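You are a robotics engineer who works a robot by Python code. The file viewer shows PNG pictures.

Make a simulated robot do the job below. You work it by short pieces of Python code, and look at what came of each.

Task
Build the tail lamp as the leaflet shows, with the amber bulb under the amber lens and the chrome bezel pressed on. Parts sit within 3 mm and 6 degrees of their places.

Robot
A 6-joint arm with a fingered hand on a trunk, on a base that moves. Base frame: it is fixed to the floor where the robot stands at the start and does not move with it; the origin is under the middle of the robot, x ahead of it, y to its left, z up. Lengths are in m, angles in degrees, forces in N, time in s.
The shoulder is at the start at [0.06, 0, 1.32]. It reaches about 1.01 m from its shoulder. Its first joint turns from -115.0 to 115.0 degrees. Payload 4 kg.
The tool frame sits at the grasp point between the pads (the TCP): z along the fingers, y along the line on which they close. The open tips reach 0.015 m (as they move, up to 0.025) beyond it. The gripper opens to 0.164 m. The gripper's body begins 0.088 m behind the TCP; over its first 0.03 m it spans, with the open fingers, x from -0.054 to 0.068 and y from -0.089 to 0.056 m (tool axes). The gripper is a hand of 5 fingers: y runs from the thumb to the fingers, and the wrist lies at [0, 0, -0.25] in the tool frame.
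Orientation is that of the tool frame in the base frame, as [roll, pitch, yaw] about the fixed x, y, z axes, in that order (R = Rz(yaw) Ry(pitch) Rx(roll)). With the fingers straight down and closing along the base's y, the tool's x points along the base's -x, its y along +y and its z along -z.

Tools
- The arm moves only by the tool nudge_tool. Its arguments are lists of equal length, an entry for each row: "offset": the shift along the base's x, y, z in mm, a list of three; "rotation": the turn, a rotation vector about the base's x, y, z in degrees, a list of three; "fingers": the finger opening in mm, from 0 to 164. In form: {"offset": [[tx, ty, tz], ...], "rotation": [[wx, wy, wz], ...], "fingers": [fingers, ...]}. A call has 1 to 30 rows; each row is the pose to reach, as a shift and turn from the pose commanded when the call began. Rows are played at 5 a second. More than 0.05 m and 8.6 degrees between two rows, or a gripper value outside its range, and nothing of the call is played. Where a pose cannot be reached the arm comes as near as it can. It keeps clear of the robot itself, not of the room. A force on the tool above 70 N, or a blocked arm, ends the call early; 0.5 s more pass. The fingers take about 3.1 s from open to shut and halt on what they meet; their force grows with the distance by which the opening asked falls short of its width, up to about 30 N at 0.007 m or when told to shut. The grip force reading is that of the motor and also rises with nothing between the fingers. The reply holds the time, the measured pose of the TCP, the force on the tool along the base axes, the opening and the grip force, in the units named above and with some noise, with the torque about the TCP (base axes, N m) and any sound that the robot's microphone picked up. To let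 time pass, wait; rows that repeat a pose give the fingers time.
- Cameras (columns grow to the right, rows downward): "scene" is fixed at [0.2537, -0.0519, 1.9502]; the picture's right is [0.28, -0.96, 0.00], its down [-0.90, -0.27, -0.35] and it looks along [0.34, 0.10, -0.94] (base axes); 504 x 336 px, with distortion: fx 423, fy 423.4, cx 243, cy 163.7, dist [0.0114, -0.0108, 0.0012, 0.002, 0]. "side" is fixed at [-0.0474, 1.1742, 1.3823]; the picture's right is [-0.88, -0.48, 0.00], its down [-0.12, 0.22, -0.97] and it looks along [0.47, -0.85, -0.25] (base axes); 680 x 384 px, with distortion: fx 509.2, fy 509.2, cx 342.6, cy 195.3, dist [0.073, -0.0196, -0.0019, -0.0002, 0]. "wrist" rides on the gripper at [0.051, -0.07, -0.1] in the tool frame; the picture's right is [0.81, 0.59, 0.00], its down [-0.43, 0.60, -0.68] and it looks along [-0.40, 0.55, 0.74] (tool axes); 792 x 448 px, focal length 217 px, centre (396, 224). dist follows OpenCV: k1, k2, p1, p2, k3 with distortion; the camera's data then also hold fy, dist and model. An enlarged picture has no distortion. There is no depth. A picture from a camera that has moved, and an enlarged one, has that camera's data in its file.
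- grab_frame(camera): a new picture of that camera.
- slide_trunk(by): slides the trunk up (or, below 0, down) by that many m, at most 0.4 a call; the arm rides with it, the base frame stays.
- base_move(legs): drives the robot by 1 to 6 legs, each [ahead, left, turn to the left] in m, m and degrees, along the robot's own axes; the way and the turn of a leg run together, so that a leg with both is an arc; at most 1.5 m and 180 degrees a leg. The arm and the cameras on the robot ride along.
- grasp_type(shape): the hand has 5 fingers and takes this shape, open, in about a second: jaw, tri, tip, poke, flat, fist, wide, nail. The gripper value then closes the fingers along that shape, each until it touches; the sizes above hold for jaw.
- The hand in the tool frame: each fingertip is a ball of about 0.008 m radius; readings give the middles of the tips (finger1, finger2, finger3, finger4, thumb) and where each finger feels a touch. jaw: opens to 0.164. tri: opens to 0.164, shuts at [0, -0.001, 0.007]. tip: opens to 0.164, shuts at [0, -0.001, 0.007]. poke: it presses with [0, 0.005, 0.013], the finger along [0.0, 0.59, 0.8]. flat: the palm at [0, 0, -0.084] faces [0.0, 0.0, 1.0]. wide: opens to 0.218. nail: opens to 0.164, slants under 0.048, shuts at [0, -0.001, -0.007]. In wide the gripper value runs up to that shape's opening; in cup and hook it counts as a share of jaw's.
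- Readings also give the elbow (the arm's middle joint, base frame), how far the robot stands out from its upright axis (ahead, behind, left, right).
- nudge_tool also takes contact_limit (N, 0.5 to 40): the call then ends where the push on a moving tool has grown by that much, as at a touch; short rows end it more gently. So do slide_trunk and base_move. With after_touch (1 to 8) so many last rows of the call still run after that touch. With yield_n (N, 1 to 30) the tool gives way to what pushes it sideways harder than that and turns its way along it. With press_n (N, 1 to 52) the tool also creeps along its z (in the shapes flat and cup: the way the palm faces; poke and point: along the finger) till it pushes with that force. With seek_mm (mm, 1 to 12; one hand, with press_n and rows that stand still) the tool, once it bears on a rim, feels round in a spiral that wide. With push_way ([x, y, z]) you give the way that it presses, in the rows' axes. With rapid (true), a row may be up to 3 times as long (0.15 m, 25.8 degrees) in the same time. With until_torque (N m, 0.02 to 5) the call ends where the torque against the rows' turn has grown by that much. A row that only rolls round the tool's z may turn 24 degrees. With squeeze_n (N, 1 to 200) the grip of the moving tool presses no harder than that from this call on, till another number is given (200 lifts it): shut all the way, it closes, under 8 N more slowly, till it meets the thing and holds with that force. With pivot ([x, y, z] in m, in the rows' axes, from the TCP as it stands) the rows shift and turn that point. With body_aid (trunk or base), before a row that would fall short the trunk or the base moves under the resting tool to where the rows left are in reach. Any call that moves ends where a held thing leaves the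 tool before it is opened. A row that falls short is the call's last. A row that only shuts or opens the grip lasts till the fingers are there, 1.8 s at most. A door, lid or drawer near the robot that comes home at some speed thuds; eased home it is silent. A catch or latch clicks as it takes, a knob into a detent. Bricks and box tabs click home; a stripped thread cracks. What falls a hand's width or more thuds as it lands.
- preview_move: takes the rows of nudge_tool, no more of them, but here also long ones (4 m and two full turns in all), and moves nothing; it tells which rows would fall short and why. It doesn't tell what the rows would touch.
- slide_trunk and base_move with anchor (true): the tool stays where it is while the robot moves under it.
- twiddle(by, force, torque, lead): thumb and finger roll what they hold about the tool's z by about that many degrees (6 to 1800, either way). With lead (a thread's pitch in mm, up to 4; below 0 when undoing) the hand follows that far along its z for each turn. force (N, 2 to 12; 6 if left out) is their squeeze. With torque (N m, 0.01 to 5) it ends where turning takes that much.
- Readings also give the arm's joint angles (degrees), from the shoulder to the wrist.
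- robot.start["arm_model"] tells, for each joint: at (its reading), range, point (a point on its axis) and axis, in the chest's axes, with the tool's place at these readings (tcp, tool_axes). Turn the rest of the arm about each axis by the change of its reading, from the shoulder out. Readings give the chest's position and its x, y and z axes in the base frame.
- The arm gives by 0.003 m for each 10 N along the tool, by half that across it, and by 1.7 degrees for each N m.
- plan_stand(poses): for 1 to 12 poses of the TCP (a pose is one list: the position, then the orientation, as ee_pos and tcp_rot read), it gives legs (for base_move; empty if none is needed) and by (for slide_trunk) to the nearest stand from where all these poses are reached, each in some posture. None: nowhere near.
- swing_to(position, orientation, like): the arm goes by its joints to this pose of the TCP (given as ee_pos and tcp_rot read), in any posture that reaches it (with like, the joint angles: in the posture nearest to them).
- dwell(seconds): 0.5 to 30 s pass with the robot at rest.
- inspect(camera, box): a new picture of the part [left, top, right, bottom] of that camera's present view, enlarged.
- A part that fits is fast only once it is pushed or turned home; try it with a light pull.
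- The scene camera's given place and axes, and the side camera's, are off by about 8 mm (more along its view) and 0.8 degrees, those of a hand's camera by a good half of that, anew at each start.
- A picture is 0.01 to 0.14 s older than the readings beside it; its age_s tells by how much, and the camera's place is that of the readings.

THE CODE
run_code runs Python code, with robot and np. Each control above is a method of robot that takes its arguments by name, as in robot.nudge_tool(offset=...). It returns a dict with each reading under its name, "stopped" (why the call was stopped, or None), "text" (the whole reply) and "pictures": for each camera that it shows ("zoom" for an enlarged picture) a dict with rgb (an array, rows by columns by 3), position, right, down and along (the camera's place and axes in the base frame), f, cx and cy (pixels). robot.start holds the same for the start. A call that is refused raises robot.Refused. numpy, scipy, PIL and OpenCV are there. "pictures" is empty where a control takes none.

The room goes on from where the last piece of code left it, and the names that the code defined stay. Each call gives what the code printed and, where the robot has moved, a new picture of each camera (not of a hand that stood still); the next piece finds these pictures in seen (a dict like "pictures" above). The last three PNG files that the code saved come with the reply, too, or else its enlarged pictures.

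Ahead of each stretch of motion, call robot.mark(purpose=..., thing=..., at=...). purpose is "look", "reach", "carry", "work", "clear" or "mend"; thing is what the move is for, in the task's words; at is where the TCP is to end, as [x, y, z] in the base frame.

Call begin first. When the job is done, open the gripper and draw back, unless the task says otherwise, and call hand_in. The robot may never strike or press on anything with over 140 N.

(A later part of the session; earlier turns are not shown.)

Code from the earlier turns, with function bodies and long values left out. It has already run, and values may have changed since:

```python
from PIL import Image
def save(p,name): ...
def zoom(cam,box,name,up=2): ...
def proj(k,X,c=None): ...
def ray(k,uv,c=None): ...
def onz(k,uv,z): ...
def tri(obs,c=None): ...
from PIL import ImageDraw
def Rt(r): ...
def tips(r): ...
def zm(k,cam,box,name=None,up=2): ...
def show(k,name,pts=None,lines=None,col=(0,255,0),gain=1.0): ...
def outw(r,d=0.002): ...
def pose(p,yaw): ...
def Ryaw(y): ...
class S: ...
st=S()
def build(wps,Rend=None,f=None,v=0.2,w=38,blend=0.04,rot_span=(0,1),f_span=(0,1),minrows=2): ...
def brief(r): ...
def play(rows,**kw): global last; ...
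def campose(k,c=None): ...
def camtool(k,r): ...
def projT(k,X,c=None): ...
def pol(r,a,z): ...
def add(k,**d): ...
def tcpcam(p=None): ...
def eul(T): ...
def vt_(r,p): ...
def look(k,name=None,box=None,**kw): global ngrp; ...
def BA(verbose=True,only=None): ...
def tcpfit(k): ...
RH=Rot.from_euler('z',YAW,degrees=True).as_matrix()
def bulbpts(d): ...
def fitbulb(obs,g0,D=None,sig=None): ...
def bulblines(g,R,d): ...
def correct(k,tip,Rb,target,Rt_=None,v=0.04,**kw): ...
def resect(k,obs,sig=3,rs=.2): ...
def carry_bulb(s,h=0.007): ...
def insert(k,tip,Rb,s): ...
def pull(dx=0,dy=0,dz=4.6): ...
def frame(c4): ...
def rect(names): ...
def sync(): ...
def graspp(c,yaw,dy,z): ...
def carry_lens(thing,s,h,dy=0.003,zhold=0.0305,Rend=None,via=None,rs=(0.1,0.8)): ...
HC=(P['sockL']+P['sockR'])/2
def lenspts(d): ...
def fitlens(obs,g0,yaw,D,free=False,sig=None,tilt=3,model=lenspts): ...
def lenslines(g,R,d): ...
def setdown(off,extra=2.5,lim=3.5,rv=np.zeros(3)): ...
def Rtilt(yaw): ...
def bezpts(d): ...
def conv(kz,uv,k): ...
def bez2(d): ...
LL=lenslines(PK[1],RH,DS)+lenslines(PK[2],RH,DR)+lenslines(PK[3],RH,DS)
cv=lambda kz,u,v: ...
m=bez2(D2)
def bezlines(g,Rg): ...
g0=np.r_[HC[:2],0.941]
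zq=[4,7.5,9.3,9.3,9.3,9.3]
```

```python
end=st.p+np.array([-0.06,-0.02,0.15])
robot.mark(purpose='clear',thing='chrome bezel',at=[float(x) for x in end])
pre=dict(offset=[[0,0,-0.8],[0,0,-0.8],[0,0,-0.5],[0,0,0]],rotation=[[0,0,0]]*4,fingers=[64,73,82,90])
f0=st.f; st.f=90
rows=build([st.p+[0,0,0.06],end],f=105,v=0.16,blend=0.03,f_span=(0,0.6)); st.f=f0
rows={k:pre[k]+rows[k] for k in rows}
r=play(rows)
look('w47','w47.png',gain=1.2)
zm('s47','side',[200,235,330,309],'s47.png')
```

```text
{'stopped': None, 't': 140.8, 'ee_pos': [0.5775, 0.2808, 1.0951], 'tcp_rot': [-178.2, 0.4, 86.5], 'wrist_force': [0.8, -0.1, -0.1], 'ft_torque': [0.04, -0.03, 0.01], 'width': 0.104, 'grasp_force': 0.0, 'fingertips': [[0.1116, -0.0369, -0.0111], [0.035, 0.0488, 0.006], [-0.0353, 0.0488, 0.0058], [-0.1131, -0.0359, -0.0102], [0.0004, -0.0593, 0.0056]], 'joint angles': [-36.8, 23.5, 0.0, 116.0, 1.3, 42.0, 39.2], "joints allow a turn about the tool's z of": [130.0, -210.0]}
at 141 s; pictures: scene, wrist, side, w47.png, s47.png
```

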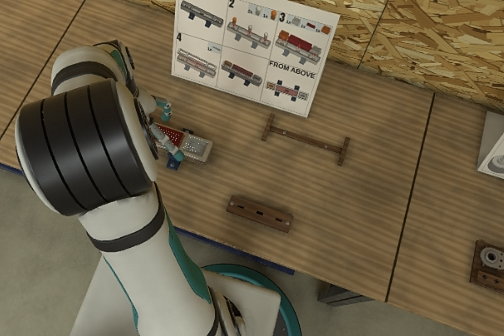

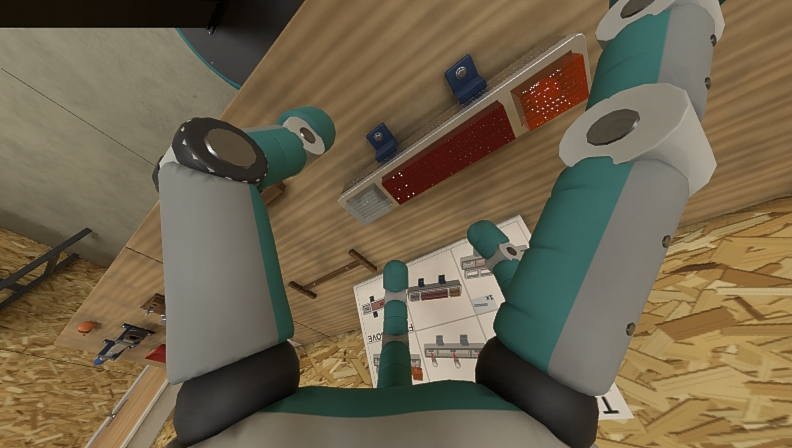

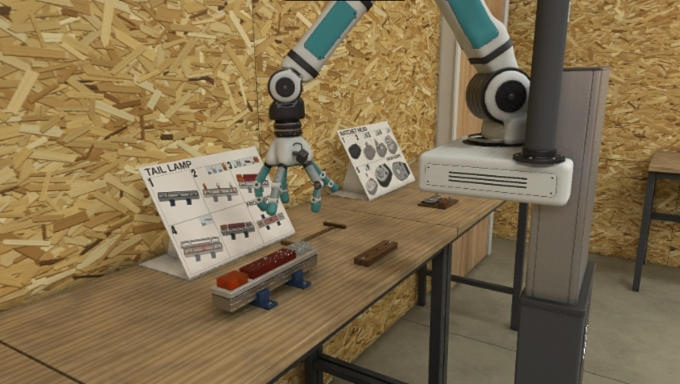

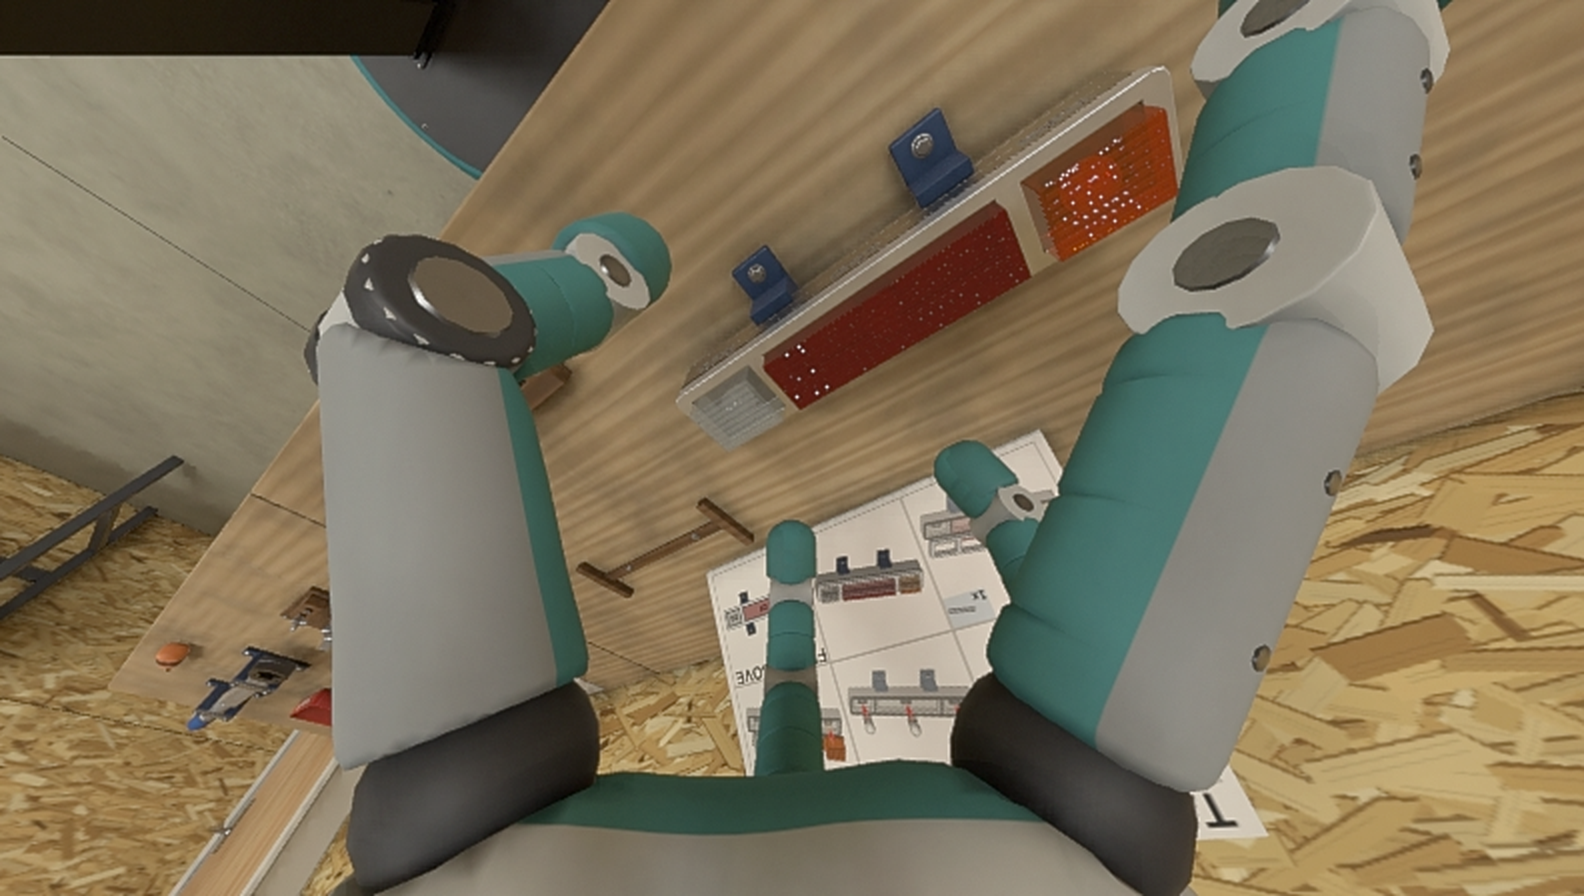

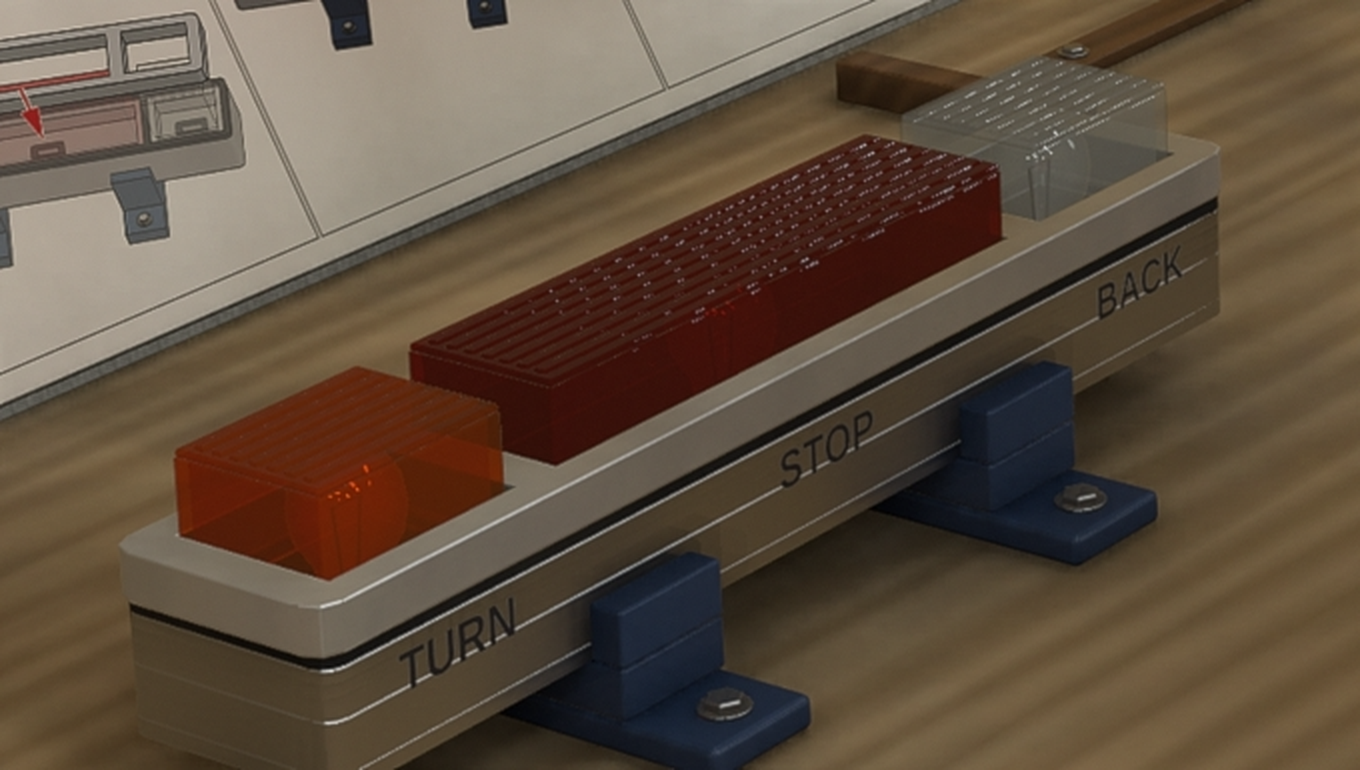

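```python
g0=np.r_[HC[:2],0.941]
ob={'s47':{'1NL':(330,580),'1FL':(175,535),'1NR':(514,487),'2NL':(556,465),'2NR':(1006,238),'3NR':(1172,153),'3NL':(1037,220)}}
print({n:np.round(proj('s47',g0+RH@m[n])-np.array(uv),1).tolist() for n,uv in ob['s47'].items()},'px, about 4.4 px per mm')
show('s47','s47o.png',lines=LL+[[g0+RH@m[i+c] for c in ('NL','FL','FR','NR','NL')] for i in '123'],gain=1.3)
zm('c47','scene',[165,0,345,120]); show('c47','c47.png',gain=1.3)
look('w47a','w47a.png',box=[330,25,690,229],gain=1.2)
```

```text
{'1NL': [-2.6, 3.2], '1FL': [2.3, 2.5], '1NR': [0.6, 1.8], '2NL': [-1.2, 3.5], '2NR': [3.4, 1.3], '3NR': [4.3, 2.1], '3NL': [4.3, 3.2]} px, about 4.4 px per mm
at 141 s; pictures: s47o.png, c47.png, w47a.png
```

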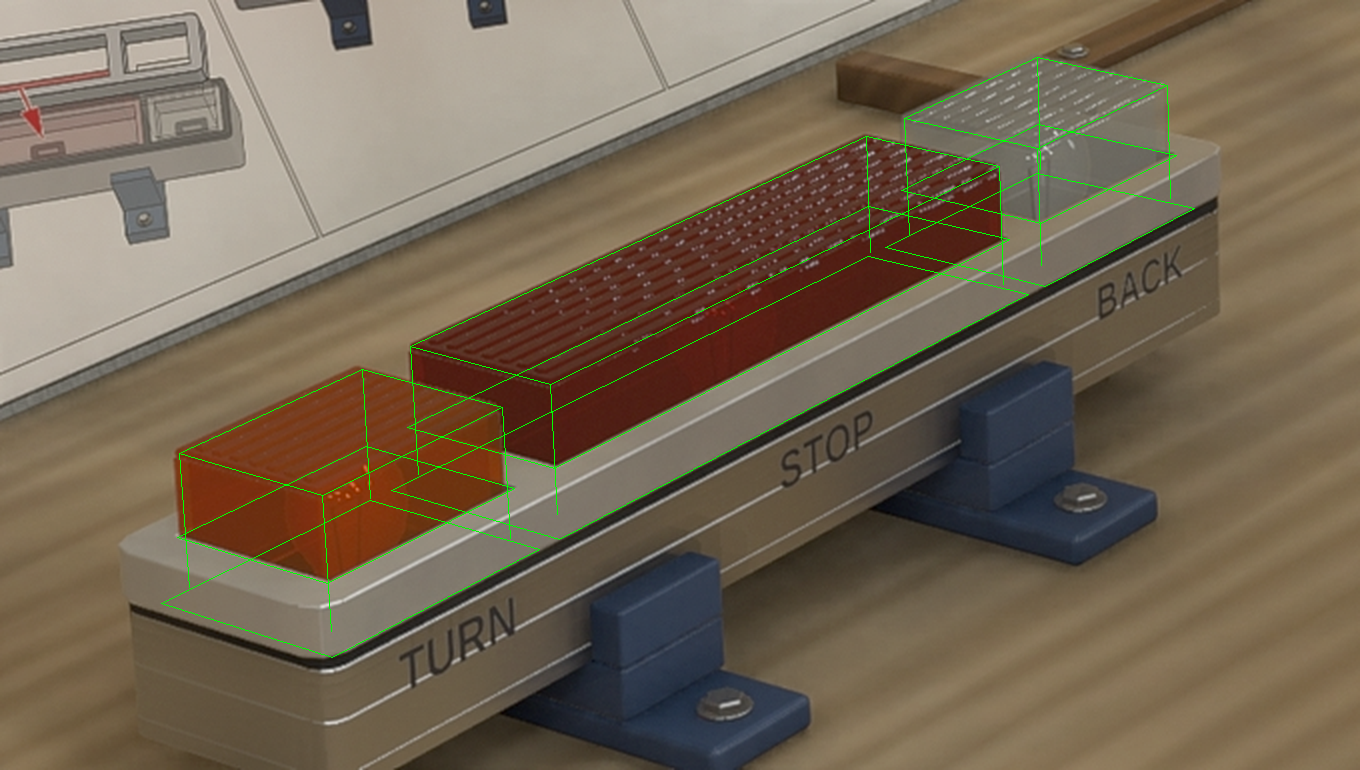

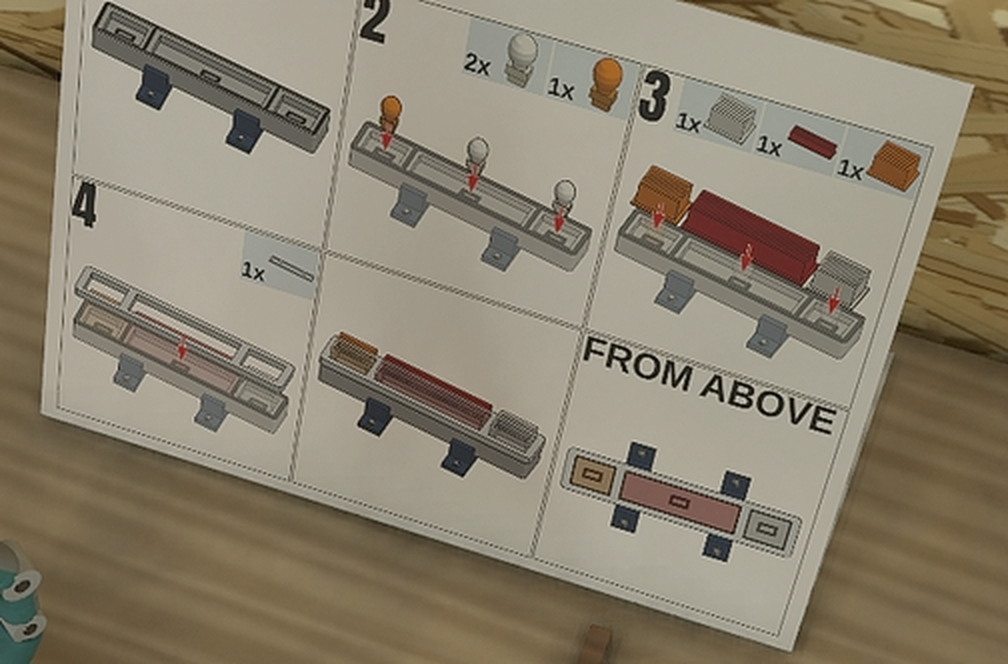

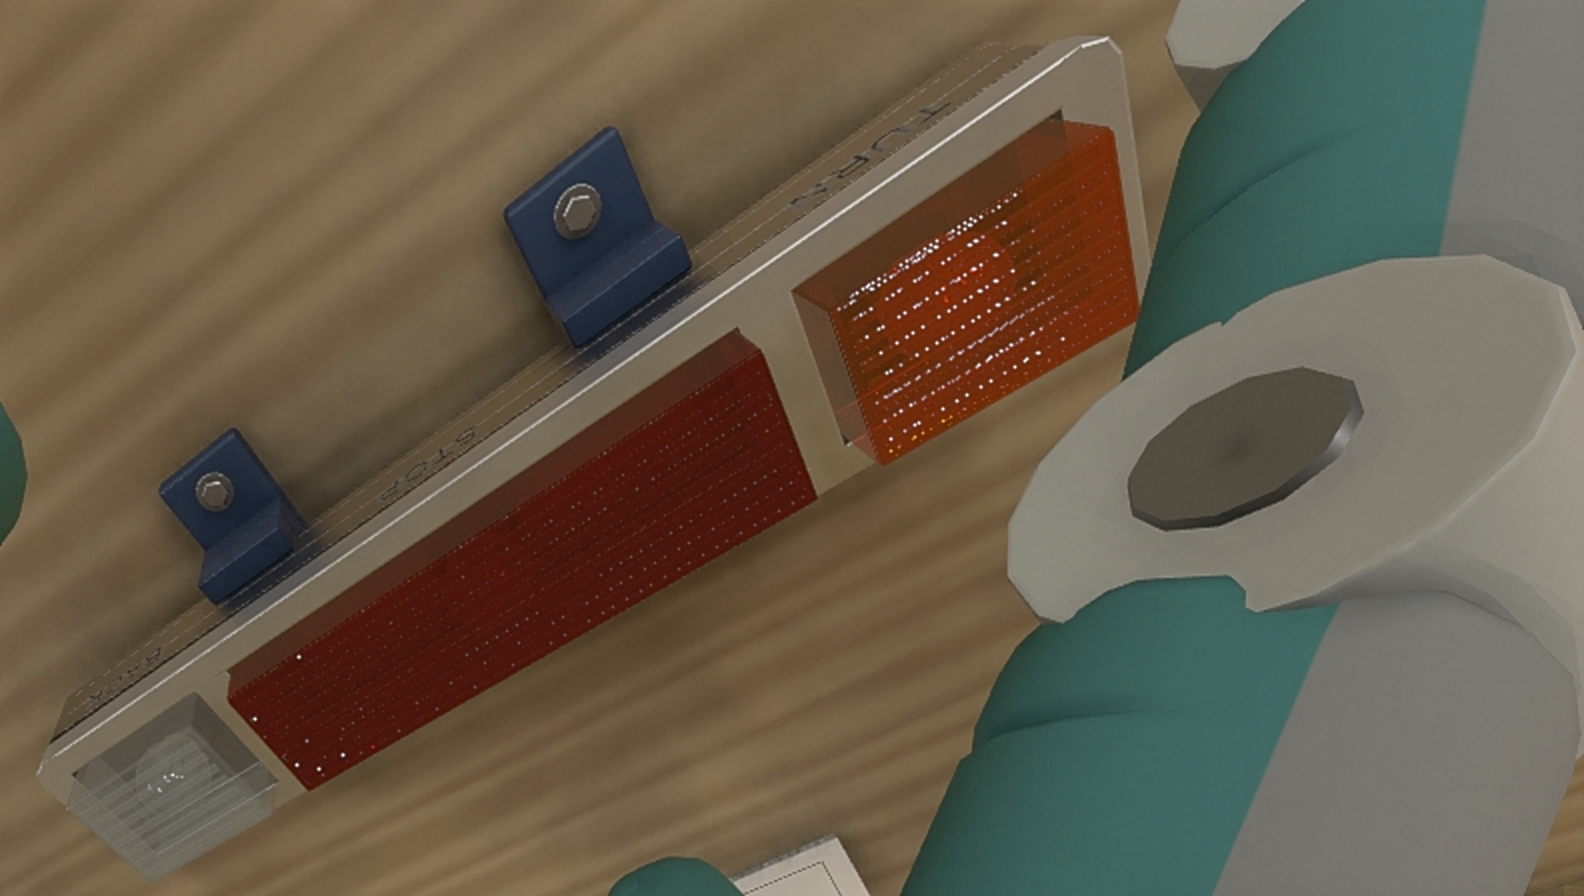

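Request:
hand_in()

```text
Handed in.
```

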